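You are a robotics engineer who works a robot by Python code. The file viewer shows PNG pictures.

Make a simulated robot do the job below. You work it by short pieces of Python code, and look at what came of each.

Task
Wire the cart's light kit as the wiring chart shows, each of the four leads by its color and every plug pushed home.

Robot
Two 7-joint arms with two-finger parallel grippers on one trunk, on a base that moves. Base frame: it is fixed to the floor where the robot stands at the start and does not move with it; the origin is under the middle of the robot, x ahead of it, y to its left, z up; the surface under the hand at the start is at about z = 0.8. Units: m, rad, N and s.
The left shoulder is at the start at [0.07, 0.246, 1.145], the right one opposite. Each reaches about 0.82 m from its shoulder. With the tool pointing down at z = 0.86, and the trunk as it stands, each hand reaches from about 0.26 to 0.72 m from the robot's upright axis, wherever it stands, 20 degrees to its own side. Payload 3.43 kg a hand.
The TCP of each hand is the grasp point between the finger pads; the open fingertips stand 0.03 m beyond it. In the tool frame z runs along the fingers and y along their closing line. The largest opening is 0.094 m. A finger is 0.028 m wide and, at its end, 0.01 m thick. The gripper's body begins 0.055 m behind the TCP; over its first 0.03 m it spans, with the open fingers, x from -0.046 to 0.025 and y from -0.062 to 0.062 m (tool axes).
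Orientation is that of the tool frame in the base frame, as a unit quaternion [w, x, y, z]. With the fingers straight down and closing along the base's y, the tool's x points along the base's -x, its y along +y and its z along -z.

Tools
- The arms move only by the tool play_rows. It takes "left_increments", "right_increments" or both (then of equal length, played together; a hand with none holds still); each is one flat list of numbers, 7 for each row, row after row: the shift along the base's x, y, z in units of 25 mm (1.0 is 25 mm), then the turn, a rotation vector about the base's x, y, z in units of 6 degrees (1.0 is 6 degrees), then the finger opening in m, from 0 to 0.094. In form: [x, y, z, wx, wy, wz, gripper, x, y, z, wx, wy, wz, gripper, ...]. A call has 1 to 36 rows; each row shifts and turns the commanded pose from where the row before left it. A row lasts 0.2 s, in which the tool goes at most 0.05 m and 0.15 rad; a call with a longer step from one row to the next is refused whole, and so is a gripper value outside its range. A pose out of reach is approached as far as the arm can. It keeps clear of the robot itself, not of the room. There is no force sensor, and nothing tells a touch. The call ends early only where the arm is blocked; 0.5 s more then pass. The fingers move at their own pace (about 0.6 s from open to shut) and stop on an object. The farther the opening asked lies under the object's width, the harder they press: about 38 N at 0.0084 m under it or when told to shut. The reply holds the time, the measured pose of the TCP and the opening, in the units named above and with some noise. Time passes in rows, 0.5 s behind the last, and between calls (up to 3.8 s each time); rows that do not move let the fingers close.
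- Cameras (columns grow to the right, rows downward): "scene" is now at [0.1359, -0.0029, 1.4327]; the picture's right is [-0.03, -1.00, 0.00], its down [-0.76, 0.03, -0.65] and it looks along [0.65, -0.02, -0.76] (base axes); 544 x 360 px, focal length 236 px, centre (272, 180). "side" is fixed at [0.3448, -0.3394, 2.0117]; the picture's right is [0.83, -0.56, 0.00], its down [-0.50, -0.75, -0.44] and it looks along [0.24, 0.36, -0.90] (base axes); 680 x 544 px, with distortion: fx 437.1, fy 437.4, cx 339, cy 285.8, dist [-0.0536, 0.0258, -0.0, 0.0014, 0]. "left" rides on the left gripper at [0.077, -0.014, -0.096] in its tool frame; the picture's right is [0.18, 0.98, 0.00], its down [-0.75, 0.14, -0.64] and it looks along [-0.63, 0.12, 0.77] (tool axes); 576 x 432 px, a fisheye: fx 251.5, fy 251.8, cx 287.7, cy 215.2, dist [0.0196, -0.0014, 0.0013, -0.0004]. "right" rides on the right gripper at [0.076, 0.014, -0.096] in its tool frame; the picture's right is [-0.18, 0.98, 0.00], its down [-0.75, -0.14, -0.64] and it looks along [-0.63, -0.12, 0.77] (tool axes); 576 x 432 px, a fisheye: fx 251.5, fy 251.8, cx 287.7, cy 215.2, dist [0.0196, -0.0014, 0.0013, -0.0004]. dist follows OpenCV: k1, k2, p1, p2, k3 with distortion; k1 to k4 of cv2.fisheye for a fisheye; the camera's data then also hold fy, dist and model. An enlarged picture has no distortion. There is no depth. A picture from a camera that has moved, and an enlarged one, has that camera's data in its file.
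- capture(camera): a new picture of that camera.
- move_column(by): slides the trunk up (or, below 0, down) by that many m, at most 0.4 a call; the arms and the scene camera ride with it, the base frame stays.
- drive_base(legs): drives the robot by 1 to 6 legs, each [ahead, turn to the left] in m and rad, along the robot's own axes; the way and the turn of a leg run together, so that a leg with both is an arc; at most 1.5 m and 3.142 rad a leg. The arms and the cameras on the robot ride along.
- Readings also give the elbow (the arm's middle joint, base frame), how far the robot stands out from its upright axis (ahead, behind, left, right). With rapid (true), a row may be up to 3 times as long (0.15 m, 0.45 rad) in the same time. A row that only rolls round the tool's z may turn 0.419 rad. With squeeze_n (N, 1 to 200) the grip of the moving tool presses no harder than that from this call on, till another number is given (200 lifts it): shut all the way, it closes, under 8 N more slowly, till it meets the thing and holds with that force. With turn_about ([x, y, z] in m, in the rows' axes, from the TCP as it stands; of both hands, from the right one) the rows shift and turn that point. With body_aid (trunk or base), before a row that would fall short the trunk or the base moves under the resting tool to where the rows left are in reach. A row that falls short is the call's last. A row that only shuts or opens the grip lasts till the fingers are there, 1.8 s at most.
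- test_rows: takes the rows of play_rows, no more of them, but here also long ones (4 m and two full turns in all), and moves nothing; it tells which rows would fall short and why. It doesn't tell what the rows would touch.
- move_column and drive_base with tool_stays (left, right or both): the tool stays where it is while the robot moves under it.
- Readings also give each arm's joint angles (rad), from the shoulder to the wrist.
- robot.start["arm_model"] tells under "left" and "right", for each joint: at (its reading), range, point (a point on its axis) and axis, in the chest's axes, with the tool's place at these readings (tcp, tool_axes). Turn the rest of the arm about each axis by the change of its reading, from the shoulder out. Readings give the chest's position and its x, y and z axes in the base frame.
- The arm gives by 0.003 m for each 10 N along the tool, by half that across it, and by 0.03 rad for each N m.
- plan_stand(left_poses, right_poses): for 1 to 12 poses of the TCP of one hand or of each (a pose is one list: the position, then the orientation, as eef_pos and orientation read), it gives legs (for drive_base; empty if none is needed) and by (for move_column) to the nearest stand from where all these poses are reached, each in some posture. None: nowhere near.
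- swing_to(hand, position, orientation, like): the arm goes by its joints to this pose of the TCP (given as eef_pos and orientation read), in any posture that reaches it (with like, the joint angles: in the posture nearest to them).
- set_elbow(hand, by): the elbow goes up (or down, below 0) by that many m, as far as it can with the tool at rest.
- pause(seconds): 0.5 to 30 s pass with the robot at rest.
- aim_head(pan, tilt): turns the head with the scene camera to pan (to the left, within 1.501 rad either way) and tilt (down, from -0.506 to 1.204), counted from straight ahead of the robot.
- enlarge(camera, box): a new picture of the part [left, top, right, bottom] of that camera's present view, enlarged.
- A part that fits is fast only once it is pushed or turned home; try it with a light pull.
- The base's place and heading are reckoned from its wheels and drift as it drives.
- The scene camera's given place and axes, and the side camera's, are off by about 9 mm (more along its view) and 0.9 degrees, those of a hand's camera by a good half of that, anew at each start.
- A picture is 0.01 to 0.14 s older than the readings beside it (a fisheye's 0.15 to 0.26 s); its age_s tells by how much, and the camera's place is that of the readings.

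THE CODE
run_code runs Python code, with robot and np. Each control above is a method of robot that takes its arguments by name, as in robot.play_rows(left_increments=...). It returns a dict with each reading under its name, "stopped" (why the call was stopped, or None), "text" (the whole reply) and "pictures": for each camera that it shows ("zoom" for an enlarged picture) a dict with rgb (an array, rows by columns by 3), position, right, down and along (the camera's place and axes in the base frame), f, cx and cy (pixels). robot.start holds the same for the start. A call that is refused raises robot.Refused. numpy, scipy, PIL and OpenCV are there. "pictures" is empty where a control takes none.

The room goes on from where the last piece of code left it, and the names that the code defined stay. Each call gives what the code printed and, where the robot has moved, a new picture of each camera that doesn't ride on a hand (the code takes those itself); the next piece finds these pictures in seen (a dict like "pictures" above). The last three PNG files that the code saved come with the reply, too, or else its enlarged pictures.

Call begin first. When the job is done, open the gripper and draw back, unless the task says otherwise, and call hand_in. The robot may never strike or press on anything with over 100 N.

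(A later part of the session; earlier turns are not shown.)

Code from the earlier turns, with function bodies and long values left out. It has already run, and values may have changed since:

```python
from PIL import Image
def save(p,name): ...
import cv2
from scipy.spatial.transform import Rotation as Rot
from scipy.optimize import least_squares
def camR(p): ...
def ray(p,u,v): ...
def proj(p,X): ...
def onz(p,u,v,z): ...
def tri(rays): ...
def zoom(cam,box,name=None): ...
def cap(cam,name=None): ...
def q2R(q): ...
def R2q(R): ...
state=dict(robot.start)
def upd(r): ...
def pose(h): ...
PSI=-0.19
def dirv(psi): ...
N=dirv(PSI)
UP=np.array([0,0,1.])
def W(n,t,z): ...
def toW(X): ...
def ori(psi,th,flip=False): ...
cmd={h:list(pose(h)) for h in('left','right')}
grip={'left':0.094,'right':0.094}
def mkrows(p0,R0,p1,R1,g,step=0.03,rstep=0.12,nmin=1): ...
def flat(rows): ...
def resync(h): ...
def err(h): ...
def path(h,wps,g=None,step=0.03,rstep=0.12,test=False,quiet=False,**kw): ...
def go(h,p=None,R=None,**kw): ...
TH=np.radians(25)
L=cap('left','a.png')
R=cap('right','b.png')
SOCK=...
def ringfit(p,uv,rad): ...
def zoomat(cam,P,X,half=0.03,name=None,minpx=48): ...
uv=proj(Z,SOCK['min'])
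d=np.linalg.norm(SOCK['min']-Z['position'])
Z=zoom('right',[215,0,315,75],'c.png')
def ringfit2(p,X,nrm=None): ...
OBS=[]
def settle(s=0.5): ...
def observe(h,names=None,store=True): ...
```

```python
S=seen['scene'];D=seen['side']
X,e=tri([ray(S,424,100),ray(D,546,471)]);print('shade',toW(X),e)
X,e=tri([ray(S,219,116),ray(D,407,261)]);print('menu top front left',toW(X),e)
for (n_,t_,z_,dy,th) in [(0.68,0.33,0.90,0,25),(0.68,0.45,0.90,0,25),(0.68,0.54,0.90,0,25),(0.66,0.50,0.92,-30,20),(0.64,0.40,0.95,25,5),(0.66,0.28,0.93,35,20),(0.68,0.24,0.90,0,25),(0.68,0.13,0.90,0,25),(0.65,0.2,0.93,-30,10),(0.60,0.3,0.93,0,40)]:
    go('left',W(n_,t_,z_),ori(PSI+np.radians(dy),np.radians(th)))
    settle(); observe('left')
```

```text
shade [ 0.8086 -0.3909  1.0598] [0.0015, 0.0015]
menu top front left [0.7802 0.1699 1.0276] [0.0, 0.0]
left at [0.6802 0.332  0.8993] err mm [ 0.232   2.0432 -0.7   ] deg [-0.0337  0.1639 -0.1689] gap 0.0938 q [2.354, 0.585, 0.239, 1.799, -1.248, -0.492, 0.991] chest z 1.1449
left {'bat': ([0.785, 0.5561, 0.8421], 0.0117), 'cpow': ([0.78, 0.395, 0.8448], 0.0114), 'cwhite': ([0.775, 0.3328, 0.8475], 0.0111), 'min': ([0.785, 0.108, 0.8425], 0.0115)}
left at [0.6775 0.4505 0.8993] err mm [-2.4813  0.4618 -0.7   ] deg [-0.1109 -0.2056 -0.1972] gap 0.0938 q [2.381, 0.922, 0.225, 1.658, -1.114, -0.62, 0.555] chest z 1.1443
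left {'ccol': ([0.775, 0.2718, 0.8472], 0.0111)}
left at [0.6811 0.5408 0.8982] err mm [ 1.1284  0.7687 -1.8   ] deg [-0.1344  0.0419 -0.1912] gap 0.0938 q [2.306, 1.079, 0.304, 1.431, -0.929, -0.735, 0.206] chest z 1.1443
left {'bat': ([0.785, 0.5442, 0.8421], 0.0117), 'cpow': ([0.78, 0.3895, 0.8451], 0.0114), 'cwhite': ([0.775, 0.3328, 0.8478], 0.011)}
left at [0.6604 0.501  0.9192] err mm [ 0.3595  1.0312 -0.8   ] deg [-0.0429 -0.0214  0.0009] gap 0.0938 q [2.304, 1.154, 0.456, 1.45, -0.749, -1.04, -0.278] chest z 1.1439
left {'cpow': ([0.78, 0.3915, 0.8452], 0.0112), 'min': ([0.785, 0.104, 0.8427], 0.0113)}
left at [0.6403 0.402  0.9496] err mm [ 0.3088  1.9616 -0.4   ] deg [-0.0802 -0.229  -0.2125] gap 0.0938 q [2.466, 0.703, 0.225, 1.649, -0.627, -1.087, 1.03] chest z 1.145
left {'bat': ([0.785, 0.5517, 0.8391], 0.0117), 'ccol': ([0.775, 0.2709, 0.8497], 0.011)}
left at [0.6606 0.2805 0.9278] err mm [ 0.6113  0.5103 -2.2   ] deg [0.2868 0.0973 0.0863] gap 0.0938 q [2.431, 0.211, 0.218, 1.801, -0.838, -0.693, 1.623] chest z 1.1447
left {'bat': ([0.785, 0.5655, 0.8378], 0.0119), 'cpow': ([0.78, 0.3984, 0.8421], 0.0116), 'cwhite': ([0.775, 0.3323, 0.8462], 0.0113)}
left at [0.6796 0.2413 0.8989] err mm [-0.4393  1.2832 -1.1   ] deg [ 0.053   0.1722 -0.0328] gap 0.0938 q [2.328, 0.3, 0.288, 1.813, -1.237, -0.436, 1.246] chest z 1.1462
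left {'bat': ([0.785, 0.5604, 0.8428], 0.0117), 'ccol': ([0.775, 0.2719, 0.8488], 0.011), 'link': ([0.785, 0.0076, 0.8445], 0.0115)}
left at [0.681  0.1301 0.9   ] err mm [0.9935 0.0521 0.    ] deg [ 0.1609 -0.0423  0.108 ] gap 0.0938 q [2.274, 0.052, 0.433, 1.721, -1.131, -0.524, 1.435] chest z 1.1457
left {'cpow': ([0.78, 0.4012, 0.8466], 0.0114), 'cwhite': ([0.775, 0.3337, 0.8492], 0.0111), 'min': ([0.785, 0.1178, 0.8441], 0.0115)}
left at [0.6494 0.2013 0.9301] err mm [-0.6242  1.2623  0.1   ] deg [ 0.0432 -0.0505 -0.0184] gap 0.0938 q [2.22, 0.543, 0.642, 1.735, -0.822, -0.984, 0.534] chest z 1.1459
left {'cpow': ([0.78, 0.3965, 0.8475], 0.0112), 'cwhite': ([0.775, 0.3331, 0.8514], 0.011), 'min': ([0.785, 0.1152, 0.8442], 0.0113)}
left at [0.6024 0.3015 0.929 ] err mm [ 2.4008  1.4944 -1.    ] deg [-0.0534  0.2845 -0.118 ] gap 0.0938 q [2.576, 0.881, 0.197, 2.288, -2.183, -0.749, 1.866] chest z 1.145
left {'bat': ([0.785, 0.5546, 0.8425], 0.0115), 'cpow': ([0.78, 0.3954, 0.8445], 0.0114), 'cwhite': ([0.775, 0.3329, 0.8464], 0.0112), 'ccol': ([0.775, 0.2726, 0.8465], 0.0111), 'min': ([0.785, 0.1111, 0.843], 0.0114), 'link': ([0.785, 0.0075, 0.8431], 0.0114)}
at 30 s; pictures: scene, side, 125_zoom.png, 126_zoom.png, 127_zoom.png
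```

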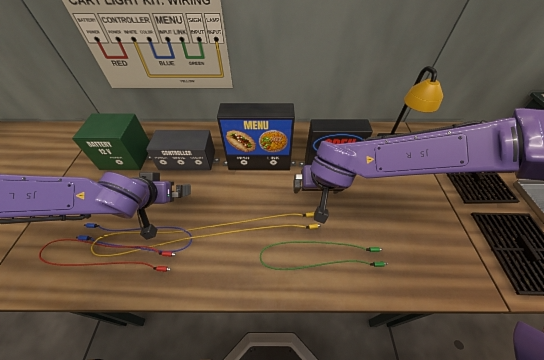

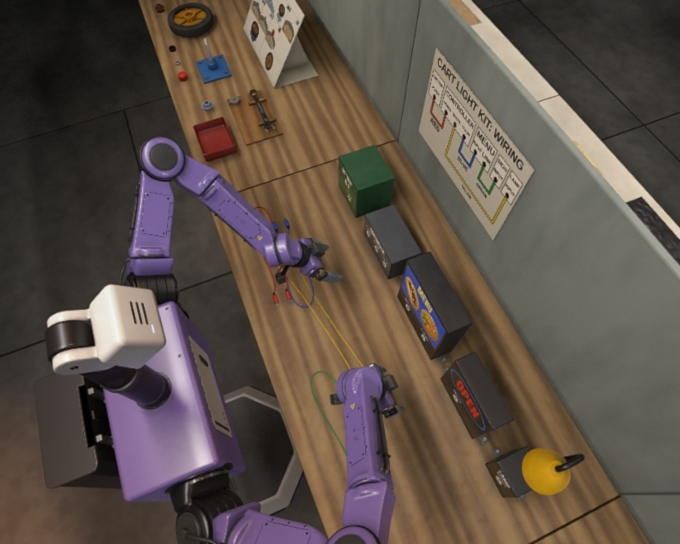

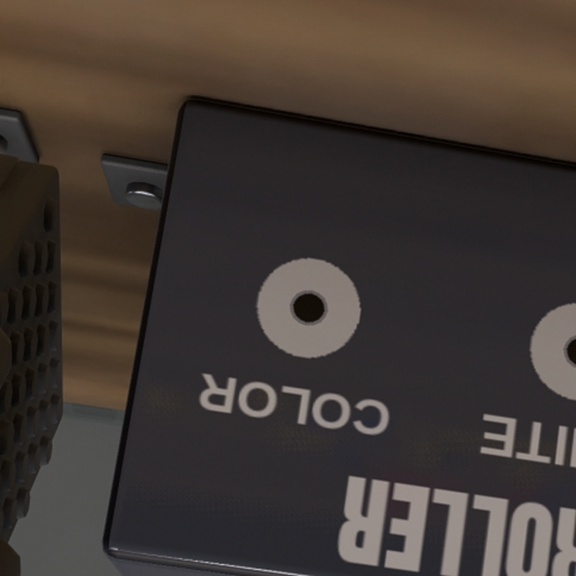

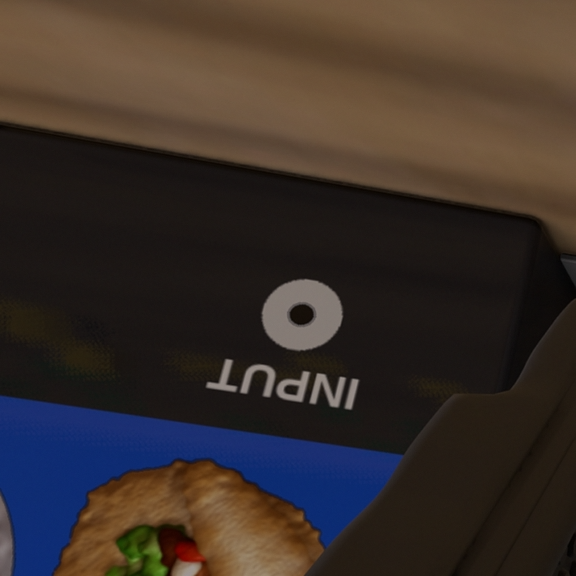

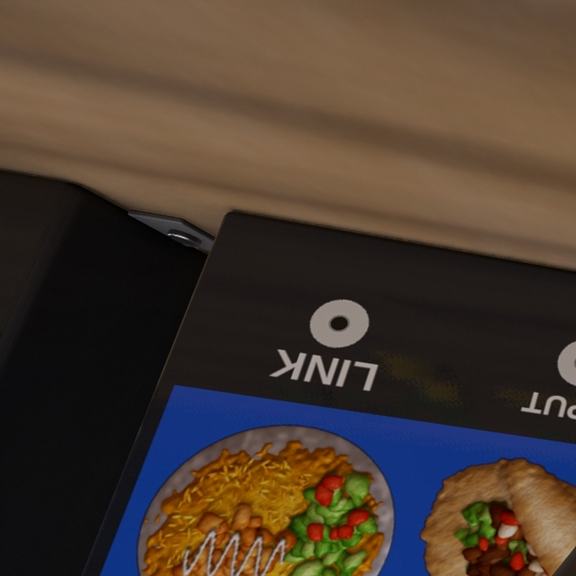

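```python
go('left',W(0.58,0.42,0.97),ori(PSI,TH))
for k in SOCK:
    v=toW(SOCK[k]); SOCK[k]=W(0.772,v[1],0.848)
SOCK['lamp']=W(0.772,-0.39,0.848)
for (n_,t_,z_,dy,th) in [(0.67,-0.17,0.90,0,25),(0.66,-0.28,0.90,0,25),(0.66,-0.37,0.90,0,25),(0.63,-0.33,0.92,30,20),(0.62,-0.22,0.95,-25,5),(0.65,-0.12,0.93,-35,20),(0.67,-0.02,0.90,0,25),(0.67,0.10,0.90,0,25),(0.64,0.03,0.93,30,10),(0.58,-0.08,0.93,0,40)]:
    go('right',W(n_,t_,z_),ori(PSI+np.radians(dy),np.radians(th)))
    settle(); observe('right')
Image.new('RGB',(8,8)).save('a.png')
```

```text
left at [0.5804 0.4205 0.9697] err mm [ 0.4326  0.4869 -0.3   ] deg [-0.0265 -0.1725 -0.0504] gap 0.0938 q [2.964, 0.723, -0.237, 2.115, -1.033, -0.504, 0.59] chest z 1.1458
right at [ 0.6701 -0.1713  0.9016] err mm [ 0.1157 -1.3258  1.6   ] deg [-0.0371 -0.0612 -0.0528] gap 0.0939 q [2.061, 0.682, 0.77, 1.859, 1.096, 0.969, -2.152] chest z 1.1454
right {'link': ([0.772, 0.0214, 0.8455], 0.0115), 'sign': ([0.772, -0.1707, 0.8459], 0.0114), 'lamp': ([0.772, -0.397, 0.8467], 0.0113)}
right at [ 0.6594 -0.2813  0.9011] err mm [-0.602  -1.3296  1.1   ] deg [ 0.0495 -0.0529  0.0833] gap 0.0939 q [2.173, 0.983, 0.63, 1.902, 1.115, 0.916, -2.416] chest z 1.1449
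right {}
right at [ 0.6568 -0.3705  0.8986] err mm [-3.2033 -0.526  -1.4   ] deg [-0.0512 -0.1748  0.0609] gap 0.0939 q [2.257, 1.171, 0.536, 1.815, 1.216, 0.895, -2.73] chest z 1.1446
right {'sign': ([0.772, -0.165, 0.8467], 0.0114), 'lamp': ([0.772, -0.391, 0.8477], 0.0112)}
right at [ 0.6455 -0.3538  0.9065] err mm [ 15.5261 -23.7527 -13.5   ] deg [  0.6206  -3.057  -17.682 ] gap 0.0939 q [2.428, 1.059, 0.323, 1.84, 1.494, 0.778, -2.997] chest z 1.1455
right {'link': ([0.772, 0.0205, 0.8485], 0.0113), 'lamp': ([0.772, -0.3954, 0.8485], 0.0112)}
right at [ 0.6357 -0.243   0.9386] err mm [ 15.7349 -23.0089 -11.4   ] deg [ -6.0602  -0.5255 -16.87  ] gap 0.0939 q [2.299, 0.576, 0.534, 1.735, 1.641, 1.246, -2.005] chest z 1.1455
right {'sign': ([0.772, -0.1634, 0.8506], 0.0111), 'lamp': ([0.772, -0.3833, 0.853], 0.0109)}
right at [ 0.6666 -0.1447  0.9172] err mm [ 16.6254 -24.706  -12.8   ] deg [ -2.3999  -1.9132 -17.5729] gap 0.0939 q [2.187, 0.215, 0.602, 1.635, 1.524, 1.19, -1.445] chest z 1.1445
right {'lamp': ([0.772, -0.3805, 0.8504], 0.0108)}
right at [ 0.6874 -0.0442  0.8884] err mm [ 17.4126 -24.1709 -11.6   ] deg [  0.6671  -2.9396 -17.6232] gap 0.0939 q [2.089, 0.059, 0.66, 1.59, 1.367, 0.923, -1.609] chest z 1.1455
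right {'min': ([0.772, 0.1224, 0.844], 0.0114), 'sign': ([0.772, -0.1726, 0.8452], 0.0114)}
right at [0.687  0.0763 0.8884] err mm [ 17.0486 -23.6712 -11.6   ] deg [  0.7654  -2.7904 -17.578 ] gap 0.0939 q [1.951, -0.223, 0.773, 1.241, 1.456, 1.091, -1.719] chest z 1.1456
right {'link': ([0.772, 0.0121, 0.846], 0.0114)}
right at [0.658  0.0067 0.9158] err mm [ 17.9782 -23.3146 -14.2   ] deg [ -1.8415  -4.2469 -16.7376] gap 0.0939 q [2.04, 0.119, 0.857, 1.51, 1.611, 1.087, -2.473] chest z 1.1456
right {'cwhite': ([0.772, 0.3371, 0.8473], 0.0114), 'link': ([0.772, 0.0117, 0.8477], 0.0113), 'sign': ([0.772, -0.1775, 0.848], 0.0112)}
right at [ 0.5973 -0.1039  0.9177] err mm [ 17.2651 -23.8704 -12.3   ] deg [  5.2627  -2.9398 -16.3661] gap 0.0939 q [2.332, 0.229, 0.579, 2.199, 0.681, 1.058, -0.965] chest z 1.1451
right {'link': ([0.772, 0.0208, 0.8429], 0.0113), 'sign': ([0.772, -0.1684, 0.8438], 0.0113)}
at 51 s; pictures: scene, side, a.png
```

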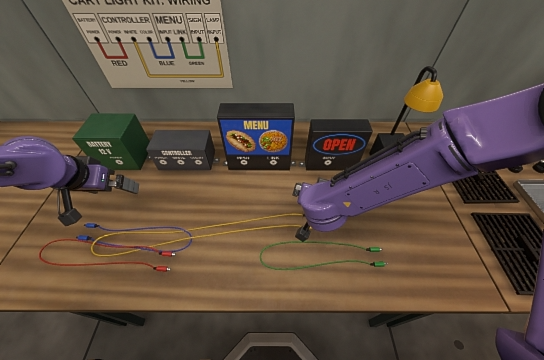

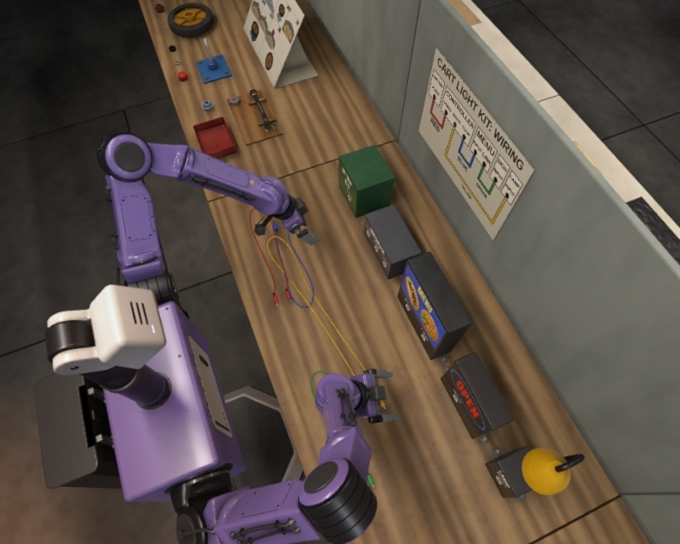

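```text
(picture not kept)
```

```python
resync('right')
def path(h,wps,g=None,step=0.03,rstep=0.12,test=False,quiet=False,tol=0.006,pre=True,**kw):
    if g is None: g=grip[h]
    p0,R0=cmd[h]; rows=[]
    for p1,R1 in wps:
        if R1 is None: R1=R0
        if p1 is None: p1=p0
        rows+=mkrows(p0,R0,p1,R1,g,step,rstep); p0,R0=np.array(p1),R1
    if test or pre:
        s,rs=step,rstep; tr=rows
        while len(tr)>36:
            s*=1.3; rs*=1.3; a,b=cmd[h]; tr=[]
            for p1,R1 in wps:
                R1=b if R1 is None else R1; p1=a if p1 is None else np.array(p1)
                tr+=mkrows(a,b,p1,R1,g,s,rs); a,b=p1,R1
        r=robot.test_rows(**{h+'_increments':flat(tr)})
        ok='every row is in reach' in r['text']
        if test: print('TEST',h,r['text']); return ok
        if not ok: print('TEST',h,r['text']); raise RuntimeError('not in reach')
    for i in range(0,len(rows),36):
        r=upd(robot.play_rows(**{h+'_increments':flat(rows[i:i+36])},**kw))
        if r['stopped']:
            print('STOPPED',r['stopped']); print(r['text']); grip[h]=g; resync(h); raise RuntimeError('stopped')
    cmd[h]=[p0,R0]; grip[h]=g
    e=err(h)
    if not quiet: print(h,'at',toW(pose(h)[0]),'err mm',np.round(toW(e[0])*1000,1),'deg',np.round(np.degrees(toW(e[1])),2),'gap',state[h+'_finger_gap'],'q',state[h+'_joint angles'])
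    if np.linalg.norm(e[0])>tol or np.linalg.norm(e[1])>0.03:
        print(r['text']); resync(h); raise RuntimeError('fell short')
    return r
names=list(SOCK)
NOM={}
for h in('left','right'):
    o=[x for x in OBS if x['h']==h]
    ts=np.array([x['R'].T@(x['cp']-x['p']) for x in o]); Rs=Rot.from_matrix([x['R'].T@x['cR'] for x in o])
    NOM[h]=(ts.mean(0),Rs.mean().as_matrix()); print(h,ts.mean(0),ts.std(0),np.degrees((Rs*Rs.mean().inv()).as_rotvec().std(0)))
def unpack(x):
    he={h:(NOM[h][0]+x[6*i:6*i+3],NOM[h][1]@Rot.from_rotvec(x[6*i+3:6*i+6]).as_matrix()) for i,h in enumerate(('left','right'))}
    so={n:x[12+3*i:15+3*i] for i,n in enumerate(names)}
    return he,so
def resid(x,usecam):
    he,so=unpack(x); r=[]
    for o in OBS:
        h=o['h']
        if usecam: Rt=o['cR']@NOM[h][1].T; p=o['cp']-Rt@NOM[h][0]
        else: Rt,p=o['R'],o['p']
        c=p+Rt@he[h][0]; d=Rt@he[h][1]@o['dc']; v=so[o['n']]-c
        r+=list(toW(v-d*(v@d))/0.001)
    for i in range(2): r+=list(x[6*i:6*i+3]/0.005)+list(x[6*i+3:6*i+6]/0.01)
    return np.array(r)
x0=np.r_[np.zeros(12),np.concatenate([SOCK[n] for n in names])]
for uc in (0,1):
    s=least_squares(resid,x0,args=(uc,),loss='soft_l1'); he,so=unpack(s.x)
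    print(uc,'rms',np.sqrt(np.mean(s.fun[:-12]**2)*3),s.x[:12].reshape(4,3)*1000)
    for n in names: print(n,toW(so[n]))
for o,r in zip(OBS,s.fun[:-12].reshape(-1,3)): print(o['h'],o['t'],o['n'],np.round(r,1))
```

```text
left [ 0.0762 -0.0148 -0.0969] [0.001  0.0007 0.0004] [0.0712 0.1192 0.0482]
right [ 0.0772  0.0145 -0.0963] [0.0012 0.0008 0.0006] [0.0709 0.0757 0.0426]
0 rms 0.7247356992435561 [[ -2.5268  -1.6499   2.0274]
 [ -0.3372  -4.3255  -2.7562]
 [-10.8997   0.2227   5.7159]
 [  2.365   -1.1879   1.7123]]
bat [0.777  0.5404 0.8476]
cpow [0.7776 0.39   0.8475]
cwhite [0.778  0.3299 0.8476]
ccol [0.7771 0.2701 0.8482]
min [0.7778 0.1148 0.8484]
link [0.7779 0.0142 0.8484]
sign [ 0.7778 -0.1706  0.8485]
lamp [ 0.7795 -0.3914  0.848 ]
1 rms 0.6346917977460247 [[ -0.8748  -2.5463   4.9004]
 [ -2.9727  -3.3824  -2.9928]
 [-11.5743   1.1145   7.6854]
 [  4.3017  -1.2139  -2.209 ]]
bat [0.7772 0.54   0.8443]
cpow [0.7772 0.3897 0.8448]
cwhite [0.7772 0.3296 0.8452]
ccol [0.7785 0.2688 0.845 ]
min [0.7778 0.1146 0.8458]
link [0.7772 0.0149 0.8468]
sign [ 0.7788 -0.1696  0.8463]
lamp [ 0.7806 -0.3902  0.8467]
left 9.5 cpow [-0.2 -0.  -0.4]
left 9.5 cwhite [-0.2  0.  -0.3]
left 9.5 ccol [-0.2 -0.7 -0.1]
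left 9.5 min [-0.1  0.1 -0.4]
left 9.5 link [-0.2 -0.2 -0. ]
right 9.5 min [-0.  -0.2 -0.3]
right 9.5 sign [-0.2  0.2 -0.5]
right 9.5 lamp [-0.3 -0.2 -0.2]
left 11.3 bat [ 0.2 -0.   0.3]
left 11.3 cpow [0.1 0.2 0.3]
left 11.3 cwhite [0.2 0.1 0.4]
left 11.3 min [ 0.2 -0.1  0.5]
left 13.1 ccol [0.5 0.3 0.5]
left 14.6 bat [-0.1 -0.  -0.1]
left 14.6 cpow [-0.3 -0.2 -0.3]
left 14.6 cwhite [-0.4 -0.3 -0.2]
left 16.6 cpow [ 0.2 -0.1  0.4]
left 16.6 min [-0.1 -0.   0. ]
left 19.4 bat [-0.6  0.2 -0.4]
left 19.4 ccol [-0.3  0.4 -0.6]
left 21.4 bat [ 1.1 -0.7 -0.1]
left 21.4 cpow [ 0.5 -0.3  0.4]
left 21.4 cwhite [ 0.4 -0.1  0.5]
left 23.5 bat [-0.4  0.3  0.2]
left 23.5 ccol [-0.1  0.1 -0.1]
left 23.5 link [-0.4 -0.1 -0.5]
left 25.3 cpow [-0.3  0.  -0.6]
left 25.3 cwhite [-0.4  0.1 -0.5]
left 25.3 min [-0.2  0.2 -0.4]
left 27.4 cpow [ 0.1 -0.2 -0. ]
left 27.4 cwhite [ 0.  -0.3 -0. ]
left 27.4 min [-0.4 -0.5 -0.1]
left 29.8 bat [-0.   0.1  0.2]
left 29.8 cpow [-0.1  0.5  0.2]
left 29.8 cwhite [-0.   0.6  0.3]
left 29.8 ccol [ 0.1 -0.2  0.4]
left 29.8 min [0.3 0.5 0.2]
left 29.8 link [0.3 0.2 0.7]
right 33.2 link [ 0.5 -0.5  0.1]
right 33.2 sign [ 0.  -0.4  0.1]
right 33.2 lamp [0.3 0.3 0.1]
right 36.5 sign [ 0.  -0.1 -0. ]
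right 36.5 lamp [-0.2 -0.8 -0.1]
right 38.2 link [-1.2  0.7 -0.3]
right 38.2 lamp [-0.1  1.  -0.4]
right 41.0 sign [0.2 1.3 0.3]
right 41.0 lamp [ 0.2 -0.   0.3]
right 42.9 lamp [-0.  -0.2  0.3]
right 45.0 min [0.2 0.  0.5]
right 45.0 sign [0.1 0.  0.2]
right 47.0 link [ 0.2  1.1 -0.9]
right 49.0 cwhite [ 0.2 -0.3 -0.1]
right 49.0 link [ 0.2 -0.   0.3]
right 49.0 sign [ 0.  -0.   0.1]
right 51.4 link [ 0.4 -0.7  0.4]
right 51.4 sign [-0.3 -0.6 -0.2]
at 51 s; pictures: none, as the robot has not moved
```

```python
s0=least_squares(resid,x0,args=(0,),loss='soft_l1'); HE,so=unpack(s0.x)
for n in names: SOCK[n]=so[n].copy()
go('right',W(0.55,-0.2,1.0),ori(PSI,TH))
go('left',W(0.52,0.42,0.96),ori(PSI,0))
settle()
P=cap('left','a.png')
```

```text
right at [ 0.5487 -0.2013  1.    ] err mm [-1.3 -1.3  0. ] deg [-0.05 -0.17  0.06] gap 0.0939 q [2.861, 0.646, 0.295, 2.365, 1.464, 0.791, -2.112]
left at [0.5181 0.4203 0.9599] err mm [-1.9  0.3 -0.1] deg [-0.1  -0.13 -0.02] gap 0.0938 q [2.904, 0.689, -0.187, 2.044, -0.565, -1.007, 0.478]
at 55 s; pictures: scene, side, a.png
```

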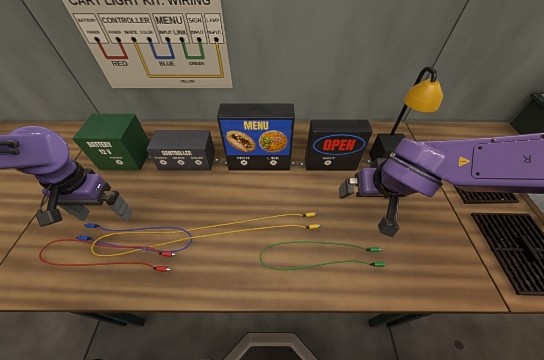

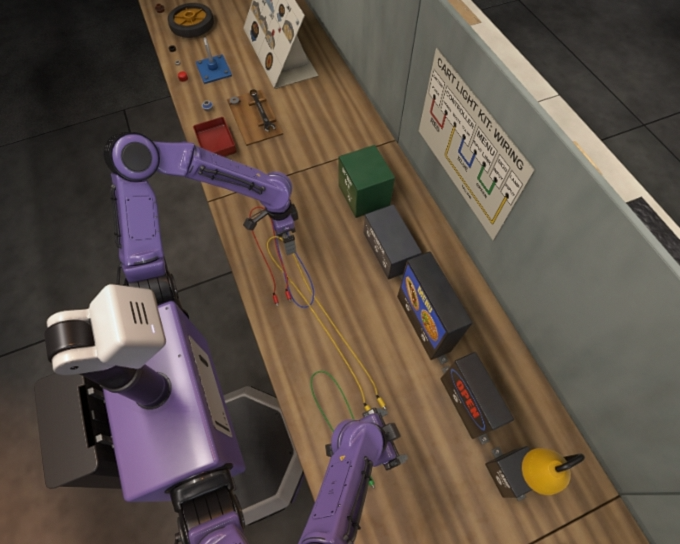

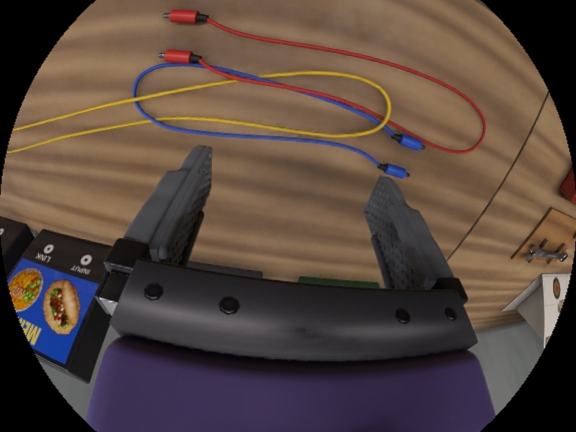

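```python
zoom('left',[120,50,220,150],'a.png');zoom('left',[195,35,295,135],'b.png');zoom('left',[335,80,435,180],'c.png')
```

```text
at 55 s; pictures: a.png, b.png, c.png
```

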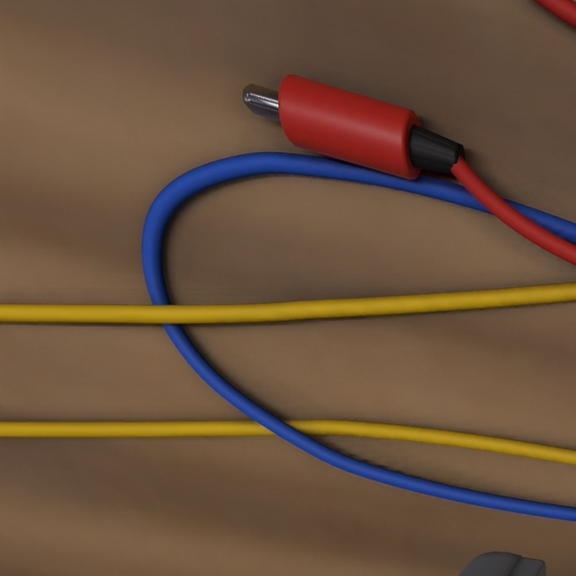

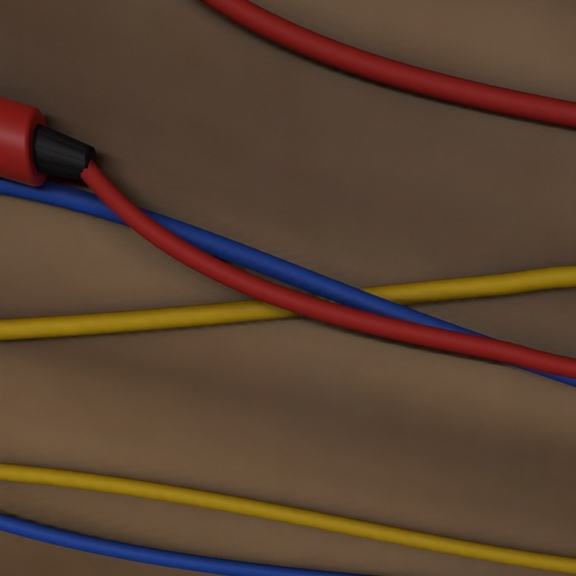

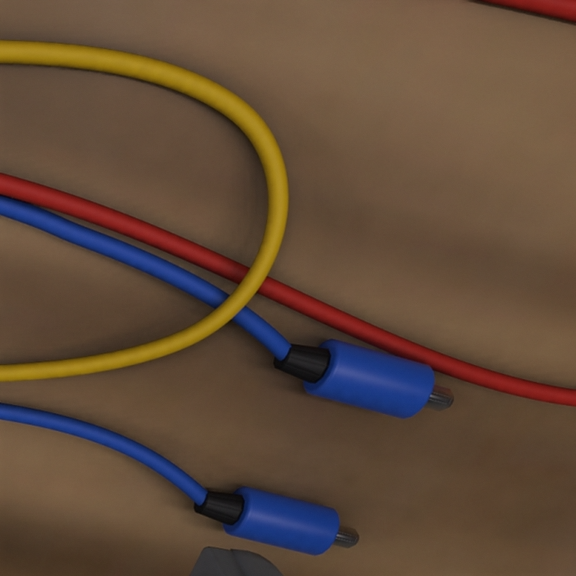

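```python
go('left',W(0.58,0.24,0.92),ori(PSI+np.radians(-35),TH),g=0.03)
go('right',W(0.56,0.0,0.91),ori(PSI+np.radians(35),TH),g=0.0)
settle()
P=cap('right','a.png')
PL=cap('left','b.png')
```

```text
left at [0.5802 0.2396 0.9181] err mm [ 0.2 -0.4 -1.9] deg [-0.    0.15 -0.18] gap 0.0297 q [2.573, 0.59, 0.192, 2.171, -1.148, -0.328, 0.387]
right at [0.5598 0.0008 0.9105] err mm [-0.2  0.8  0.5] deg [-0.1  -0.2  -0.39] gap 0.0 q [2.306, 0.202, 0.693, 2.073, 1.325, 0.548, -2.054]
at 59 s; pictures: scene, side, a.png, b.png
```

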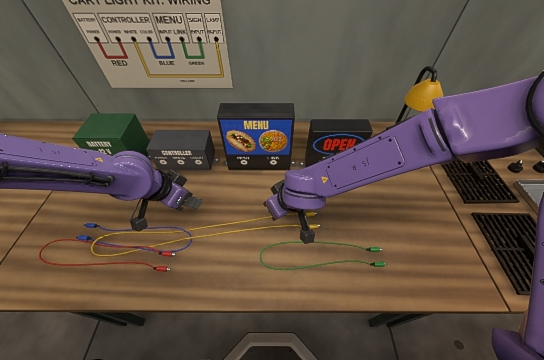

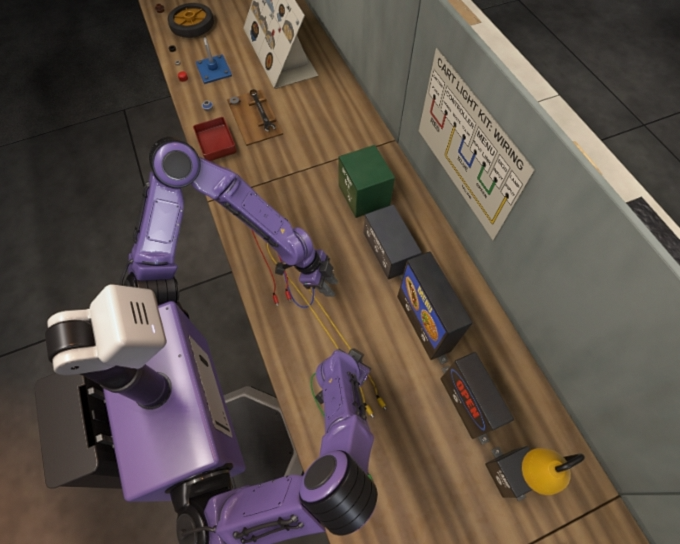

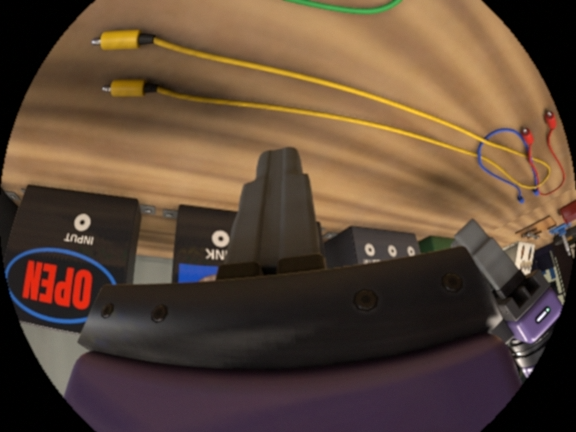

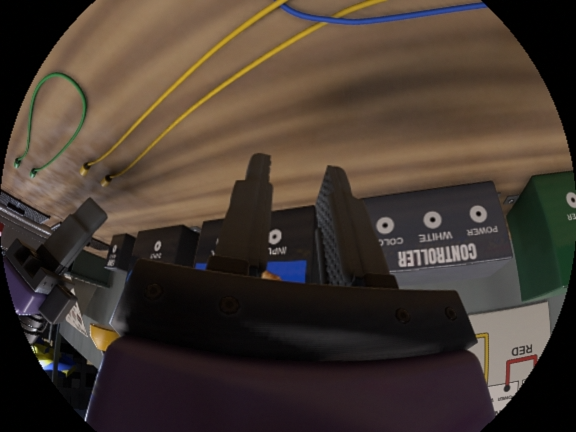

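```python
def corr(P,h,pr=None):
    p,Rt=pr if pr is not None else pose(h)
    Q=dict(P); Q['position']=p+Rt@HE[h][0]; M=Rt@HE[h][1]
    Q['right'],Q['down'],Q['along']=M.T
    return Q
def projv(p,Xs):
    c=(Xs-p['position'])@camR(p); fx=p['f']; fy=p.get('fy',fx)
    if p.get('model')=='fisheye':
        k=p['dist']; r=np.hypot(c[...,0],c[...,1]); t=np.arctan2(r,c[...,2]); td=t*(1+k[0]*t**2+k[1]*t**4+k[2]*t**6+k[3]*t**8)
        return p['cx']+fx*td*c[...,0]/r,p['cy']+fy*td*c[...,1]/r
    return p['cx']+fx*c[...,0]/c[...,2],p['cy']+fy*c[...,1]/c[...,2]
def rect(P,O,ex,ey,xr,yr,name=None,s=8,gain=1.0,grid=10,marks=()):
    # picture's right = ex, up = ey ; ranges in mm
    xs=np.arange(xr[0]*s,xr[1]*s)/s; ys=np.arange(yr[1]*s,yr[0]*s,-1)/s
    Xs=O+xs[None,:,None]*ex/1000+ys[:,None,None]*ey/1000
    u,v=projv(P,Xs)
    im=cv2.remap(np.asarray(P['rgb']).astype(np.uint8),(u-.5).astype(np.float32),(v-.5).astype(np.float32),cv2.INTER_CUBIC)
    raw=im.copy()
    im=(255*(im/255.)**(1/gain)).astype(np.uint8); ov=im.copy()
    for x in range(int(np.ceil(xr[0]/grid))*grid,xr[1],grid):
        cv2.line(ov,(int((x-xr[0])*s),0),(int((x-xr[0])*s),im.shape[0]),(0,255,255) if x else (255,0,255),1); cv2.putText(im,str(x),(int((x-xr[0])*s)+2,12),0,0.4,(255,255,255),1); cv2.putText(ov,str(x),(int((x-xr[0])*s)+2,12),0,0.4,(255,255,255),1)
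    for y in range(int(np.ceil(yr[0]/grid))*grid,yr[1],grid):
        cv2.line(ov,(0,int((yr[1]-y)*s)),(im.shape[1],int((yr[1]-y)*s)),(0,255,255) if y else (255,0,255),1); cv2.putText(im,str(y),(2,int((yr[1]-y)*s)-2),0,0.4,(255,255,255),1); cv2.putText(ov,str(y),(2,int((yr[1]-y)*s)-2),0,0.4,(255,255,255),1)
    im=cv2.addWeighted(im,0.65,ov,0.35,0)
    for (x,y) in marks: cv2.drawMarker(im,(int((x-xr[0])*s),int((yr[1]-y)*s)),(255,255,255),cv2.MARKER_CROSS,14,1)
    if name: Image.fromarray(im).save(name)
    return im,raw
def zc(h,X,half=0.03,name=None,minpx=48):
    P=corr(cap(h),h); uv=proj(P,X); d=np.linalg.norm(X-P['position']); s=max(minpx,half/d*P['f'])
    H,Wd=P['rgb'].shape[:2]
    u=np.clip(uv[0],s,Wd-s); v=np.clip(uv[1],s,H-s)
    return corr(zoom(h,[u-s,v-s,u+s,v+s],name),h)
p,Rt=pose('left'); Z=zc('right',p,0.06,'a.png')
rect(Z,p-Rt[:,1]*0.017,-Rt[:,0],-Rt[:,2],(-40,40),(-45,35),'b.png',gain=1.6)
p,Rt=pose('right'); Z=zc('left',p,0.06)
rect(Z,p+Rt[:,1]*0.002,-Rt[:,0],-Rt[:,2],(-40,40),(-45,35),'c.png',gain=1.6)
```

```text
at 59 s; pictures: a.png, b.png, c.png
```

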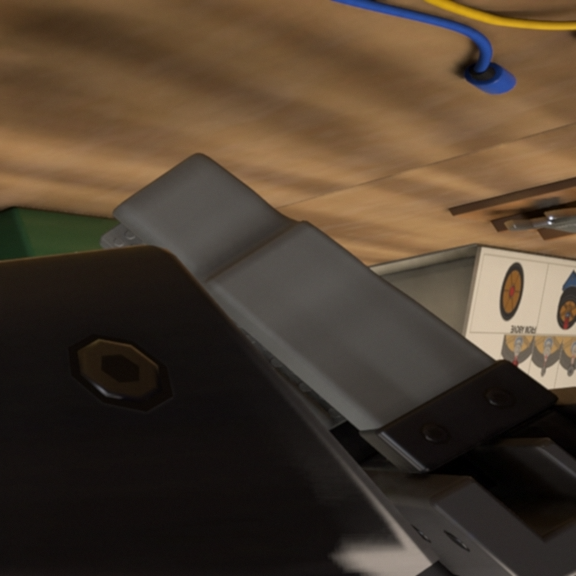

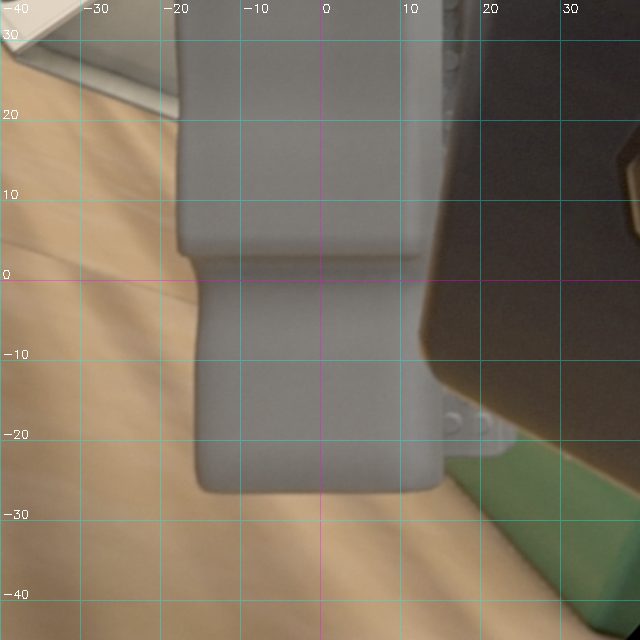

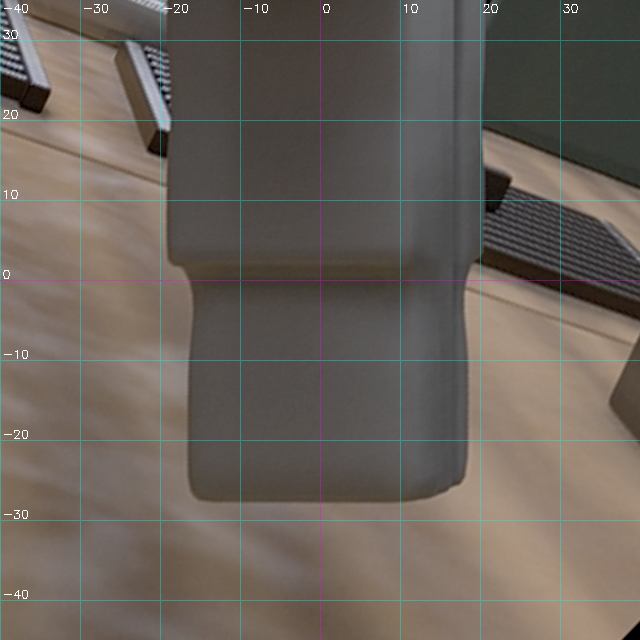

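```python
go('right',W(0.60,-0.04,1.03),ori(PSI+np.radians(50),np.radians(30)))
go('left',W(0.62,0.24,0.90),ori(PSI+np.radians(-15),TH),g=0.015)
settle()
P=corr(cap('right','a.png'),'right')
p,Rt=pose('left'); Z=zc('right',p-Rt[:,2]*0.07,0.14)
rect(Z,p,dirv(PSI+np.radians(-15)),UP,(-160,60),(-45,200),'b.png',gain=1.5,s=3,grid=20)
print(np.degrees(np.arccos((p-Z['position'])@Rt[:,1]/np.linalg.norm(p-Z['position']))))
```

```text
TEST right right hand would fall short: row 5 (row 5: joint 7 at its end (1 is at the shoulder); short by 0.004 m and 0.0 rad; another posture of the arm reaches the last pose; with body_aid the robot looks for a place from which the rows are in reach)
Traceback (most recent call last):
  File "code19", line 2, in <module>
    go('right',W(0.60,-0.04,1.03),ori(PSI+np.radians(50),np.radians(30)))
    ~~^^^^^^^^^^^^^^^^^^^^^^^^^^^^^^^^^^^^^^^^^^^^^^^^^^^^^^^^^^^^^^^^^^^
  File "code8", line 40, in go
    def go(h,p=None,R=None,**kw): return path(h,[(p,R)],**kw)
                                         ~~~~^^^^^^^^^^^^^^^^
  File "code14", line 20, in path
    if not ok: print('TEST',h,r['text']); raise RuntimeError('not in reach')
                                          ^^^^^^^^^^^^^^^^^^^^^^^^^^^^^^^^^^
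RuntimeError: not in reach
at 59 s; pictures: scene, side
```

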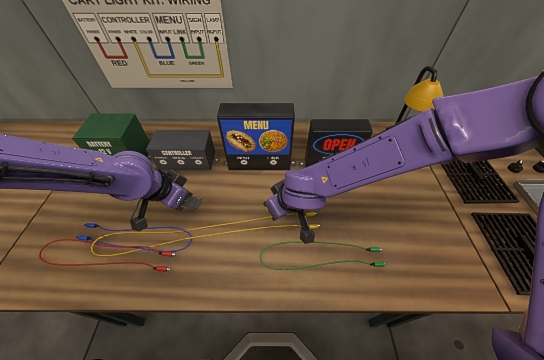

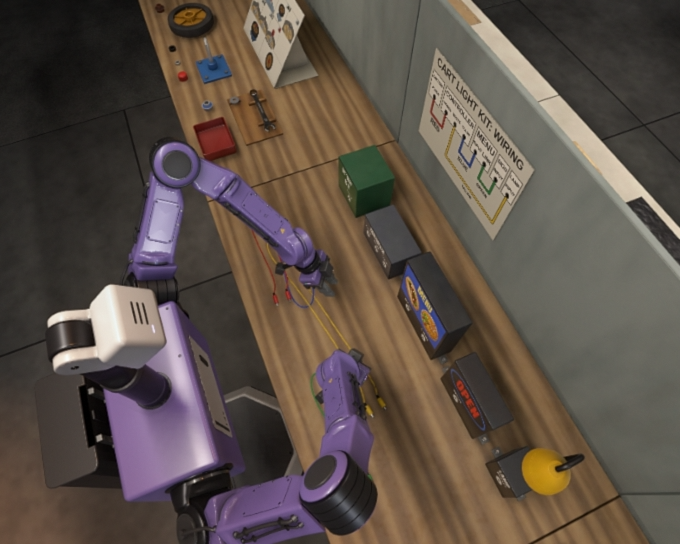

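```python
AM=robot.start['arm_model']
def fk(h,q,allpts=False):
    m=AM[h]; Rr=np.eye(3); tt=np.zeros(3); pts=[]
    for i in range(7):
        a=Rr@np.array(m['axis'][i]); pt=Rr@np.array(m['point'][i])+tt; pts.append(pt)
        Ri=Rot.from_rotvec(a/np.linalg.norm(a)*(q[i]-m['at'][i])).as_matrix()
        Rr=Ri@Rr; tt=Ri@(tt-pt)+pt
    C=np.array(state['chest axes']).T; c=np.array(state['chest position'])
    p=C@(Rr@np.array(m['tcp'])+tt)+c; R=C@Rr@np.array(m['tool_axes']).T
    if allpts: return p,R,[C@x+c for x in pts]
    return p,R
for h in('left','right'):
    p,R=fk(h,state[h+'_joint angles']); print(h,(p-pose(h)[0])*1000,np.degrees(Rot.from_matrix(R@pose(h)[1].T).as_rotvec()))
def ik(h,p,R,q0,w=0.02):
    lo,hi=np.array(AM[h]['range']).T; q0=np.clip(q0,lo+.01,hi-.01)
    def f(q):
        a,b=fk(h,q); return np.r_[(a-p)*10,Rot.from_matrix(b@R.T).as_rotvec()*2,w*(q-q0)*np.array([1,1,1,.2,.2,.2,.2])]
    s=least_squares(f,q0,bounds=(lo,hi)); return s.x,np.linalg.norm(s.fun[:6])
for yaw in(-90,0,50):
  for q0 in([2.3,0.5,0.6,2.0,1.3,0.9,-2.0],[2.3,0.5,0.6,2.0,-1.3,-0.9,1.0],[2.3,0.5,0.6,2.0,-2,-0.9,-1.0],[2.3,0.5,0.6,2.0,2.5,-0.9,0]):
    print(yaw,*ik('right',W(0.65,-0.1,0.87),ori(PSI+np.radians(yaw),TH),np.array(q0)))
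go('right',W(0.56,-0.02,1.02),ori(PSI+np.radians(32),np.radians(25)))
go('left',W(0.58,0.24,0.90),ori(PSI+np.radians(-32),TH),g=0.015)
settle()
P=corr(cap('right','a.png'),'right')
p,Rt=pose('left'); Z=zc('right',p-Rt[:,2]*0.07,0.12)
rect(Z,p,dirv(PSI+np.radians(-32)),UP,(-160,60),(-45,200),'b.png',gain=1.5,s=3,grid=20)
print(np.degrees(np.arccos((p-Z['position'])@Rt[:,1]/np.linalg.norm(p-Z['position']))))
```

```text
left [-0.2848  0.3414  0.0456] [-0.0515 -0.0559  0.2231]
right [-0.467   0.1964 -0.8405] [ 0.0168 -0.0101  0.1645]
-90 [ 1.9422  0.0471  0.6949  1.336   1.5417  1.5232 -1.0095] 0.0001256095864641778
-90 [ 1.9587  0.027   0.6647  1.3362 -0.685  -1.4968  3.002 ] 0.00013978406994021825
-90 [ 1.6261  0.2751  1.1948  1.3362 -1.0014 -1.9716 -3.002 ] 0.0007055979998245966
-90 [ 1.9718  0.0095  0.6396  1.336   1.6252  1.4751 -1.0101] 0.00015806482701536013
0 [ 2.1148  0.3362  0.627   1.8423  1.1852  0.7826 -1.799 ] 4.317850441182744e-05
0 [ 2.1162  0.3346  0.6251  1.8424 -1.5488 -0.7804  1.7495] 4.7331785806039384e-05
0 [ 2.1143  0.3371  0.6277  1.8424 -1.5497 -0.7835  1.7495] 6.95568444668308e-05
0 [ 2.1609  0.2713  0.5634  1.8423  1.255   0.7024 -1.7585] 5.935427830186201e-05
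50 [ 2.055   0.5488  0.6633  1.822   1.5718  0.5208 -3.002 ] 0.10015682481290568
50 [ 2.1086  0.4755  0.5768  1.782  -1.0194 -0.4565  0.1405] 5.00802193735985e-05
50 [ 2.1227  0.4558  0.5545  1.782  -0.983  -0.4351  0.1108] 2.782889866579102e-05
50 [ 2.231   0.248   0.3578  1.782  -0.3556 -0.2682 -0.429 ] 0.00010964026628788852
right at [ 0.5603 -0.0213  1.0219] err mm [ 0.3 -1.3  1.9] deg [-0.19  0.03 -0.14] gap 0.0 q [2.524, 0.417, 0.805, 2.124, 1.679, 0.794, -2.491]
left at [0.5827 0.2408 0.8982] err mm [ 2.7  0.8 -1.8] deg [ 0.29  0.12 -0.07] gap 0.015 q [2.538, 0.426, 0.131, 2.168, -1.237, -0.155, 0.518]
30.877339854676855
at 62 s; pictures: scene, side, a.png, b.png
```

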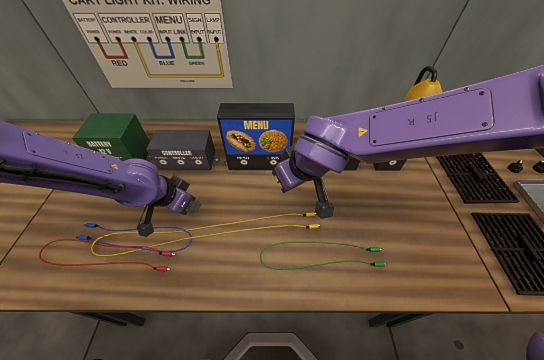

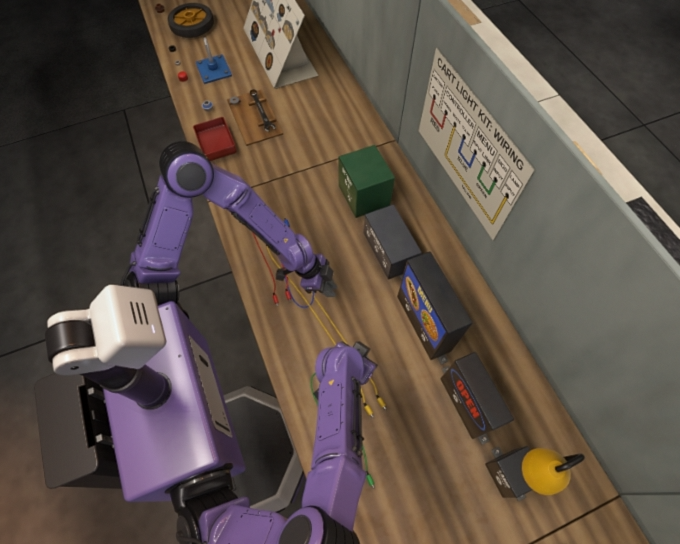

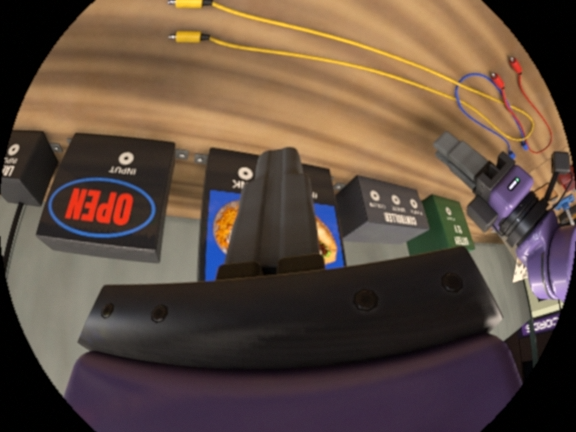

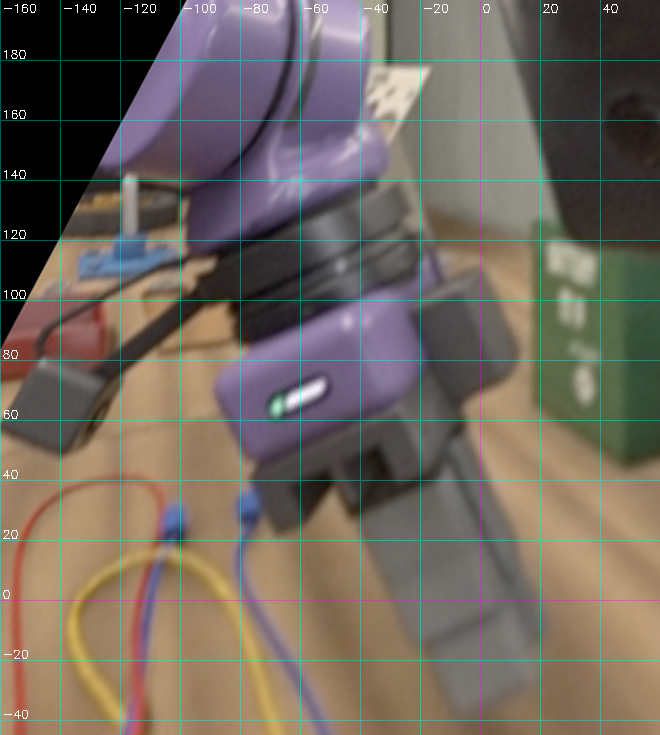

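```python
def cmask(rgb,col):
    a=cv2.GaussianBlur(np.asarray(rgb).astype(np.float32),(0,0),0.8); R,G,B=a[...,0],a[...,1],a[...,2]
    if col=='blue': m=(B>1.35*R+4)&(B>1.15*G)
    if col=='red': m=(R>1.9*G+4)&(R>1.9*B)
    if col=='green': m=(G>1.25*R+4)&(G>1.2*B)
    if col=='yellow': m=(B<0.36*G)&(G>0.62*R)&(R>45)
    return m.astype(np.uint8)
PR,PL_=0.0075,0.027
def cyl(c,yaw,pit,r,L,n=48):
    d=np.array([np.cos(yaw)*np.cos(pit),np.sin(yaw)*np.cos(pit),np.sin(pit)]); a=np.array([-np.sin(yaw),np.cos(yaw),0]); b=np.cross(d,a)
    t=np.linspace(0,2*np.pi,n,endpoint=False); ring=np.cos(t)[:,None]*a+np.sin(t)[:,None]*b; e=0.0004
    return np.r_[c+d*(L/2-e)+r*ring,c-d*(L/2-e)+r*ring,c+d*L/2+(r-e)*ring,c-d*L/2+(r-e)*ring]
DIRS=np.array([[np.cos(t),np.sin(t)] for t in np.linspace(0,2*np.pi,48,endpoint=False)])
def blob(Z,col,X):
    m=cmask(Z['rgb'],col); uv=proj(Z,X); sc=np.linalg.norm(proj(Z,X+0.001*Z['right'])-uv)
    k=int(sc*7)|1; ker=cv2.getStructuringElement(cv2.MORPH_ELLIPSE,(k,k))
    k2=max(3,int(sc*1.0)|1)
    m=cv2.morphologyEx(m,cv2.MORPH_CLOSE,cv2.getStructuringElement(cv2.MORPH_ELLIPSE,(k2,k2)))
    o=cv2.morphologyEx(m,cv2.MORPH_OPEN,ker)
    n,lab,st,cen=cv2.connectedComponentsWithStats(o)
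    if n<2: return None
    i=1+np.argmin(np.linalg.norm(cen[1:]-uv,axis=1))
    k3=int(sc*4)|1
    g=cv2.dilate((lab==i).astype(np.uint8),cv2.getStructuringElement(cv2.MORPH_ELLIPSE,(k3,k3)))&m
    n,lab,st,cen2=cv2.connectedComponentsWithStats(g); i=1+np.argmax(st[1:,4])
    yy,xx=np.nonzero(lab==i); pts=np.c_[xx,yy]+0.5
    return (pts@DIRS.T).max(0)+0.5,sc
def fitplug(views,col,c0,yaw0,freez=False,dims=False,name=None,pit0=0.,freepit=False):
    B=[blob(Z,col,c0) for Z in views]
    def par(x): return c0+np.array([x[0],x[1],x[2] if freez else 0])/1000,yaw0+x[3]/20,pit0+(x[6]/20 if freepit else 0),PR+(x[4]/1000 if dims else 0),PL_+(x[5]/1000 if dims else 0)
    def f(x):
        pts=cyl(*par(x)); r=[]
        for Z,(sup,sc) in zip(views,B):
            u,v=projv(Z,pts); r+=list(((np.c_[u,v]@DIRS.T).max(0)-sup)/sc)
        return np.r_[r,x*1e-3]
    s=least_squares(f,np.zeros(7)); s=least_squares(f,s.x,loss='soft_l1',f_scale=0.3); c,yaw,pit,r,L=par(s.x)
    print(col,'centre',toW(c),'yaw',round(np.degrees(yaw-PSI),1),'pit',round(np.degrees(pit),1),'r',round(r,5),'L',round(L,5),'rms',np.round(np.sqrt((s.fun[:-7].reshape(len(views),-1)**2).mean(1)),2))
    if name:
        ims=[]
        for Z in views:
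            im=np.asarray(Z['rgb']).astype(np.uint8).copy(); u,v=projv(Z,cyl(c,yaw,pit,r,L))
            cv2.polylines(im,[cv2.convexHull((np.c_[u,v]-.5).round().astype(np.int32))],True,(255,255,255),1)
            d=np.array([np.cos(yaw)*np.cos(pit),np.sin(yaw)*np.cos(pit),np.sin(pit)])
            cv2.drawMarker(im,tuple((proj(Z,c+d*(L/2+PIN))-.5).round().astype(int).tolist()),(255,0,255),cv2.MARKER_CROSS,12,1)
            ims.append(cv2.resize(im,(int(im.shape[1]*480/im.shape[0]),480)))
        Image.fromarray(np.hstack(ims)).save(name)
    return c,yaw,pit,r,L
PIN=0.010
go('right',W(0.54,-0.15,1.0),ori(PSI,TH))
b1=W(0.562,0.548,0.8075); V=[]
for (n_,t_,z_,dy,th) in [(0.55,0.48,0.92,0,15),(0.58,0.48,0.90,50,20),(0.56,0.53,0.89,90,22)]:
    go('left',W(n_,t_,z_),ori(PSI+np.radians(dy),np.radians(th)),g=0.035); settle()
    V.append(zc('left',b1,0.035))
fit=fitplug(V,'blue',b1,PSI+np.pi/2,freez=True,dims=True,name='a.png')
cap('left','b.png')
```

```text
right at [ 0.5387 -0.1507  0.9999] err mm [-1.3 -0.7 -0.1] deg [-0.09 -0.2  -0.31] gap 0.0 q [2.772, 0.531, 0.469, 2.367, 1.463, 0.817, -1.934]
left at [0.5503 0.4806 0.9211] err mm [0.3 0.6 1.1] deg [ 0.05  0.11 -0.1 ] gap 0.0349 q [2.892, 0.805, -0.342, 1.983, -0.817, -0.628, 0.297]
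left at [0.5811 0.481  0.8986] err mm [ 1.1  1.  -1.4] deg [0.19 0.04 0.21] gap 0.0349 q [2.501, 0.246, -0.337, 1.93, -0.513, -0.3, 1.084]
left at [0.5617 0.5311 0.8888] err mm [ 1.7  1.1 -1.2] deg [-0.14 -0.1  -0.12] gap 0.0349 q [2.34, 0.152, -0.445, 1.78, -0.192, -0.504, 1.573]
blue centre [0.5565 0.5513 0.8106] yaw 86.4 pit 0.0 r 0.00622 L 0.02385 rms [0.61 0.78 0.58]
at 71 s; pictures: scene, side, a.png, b.png
```

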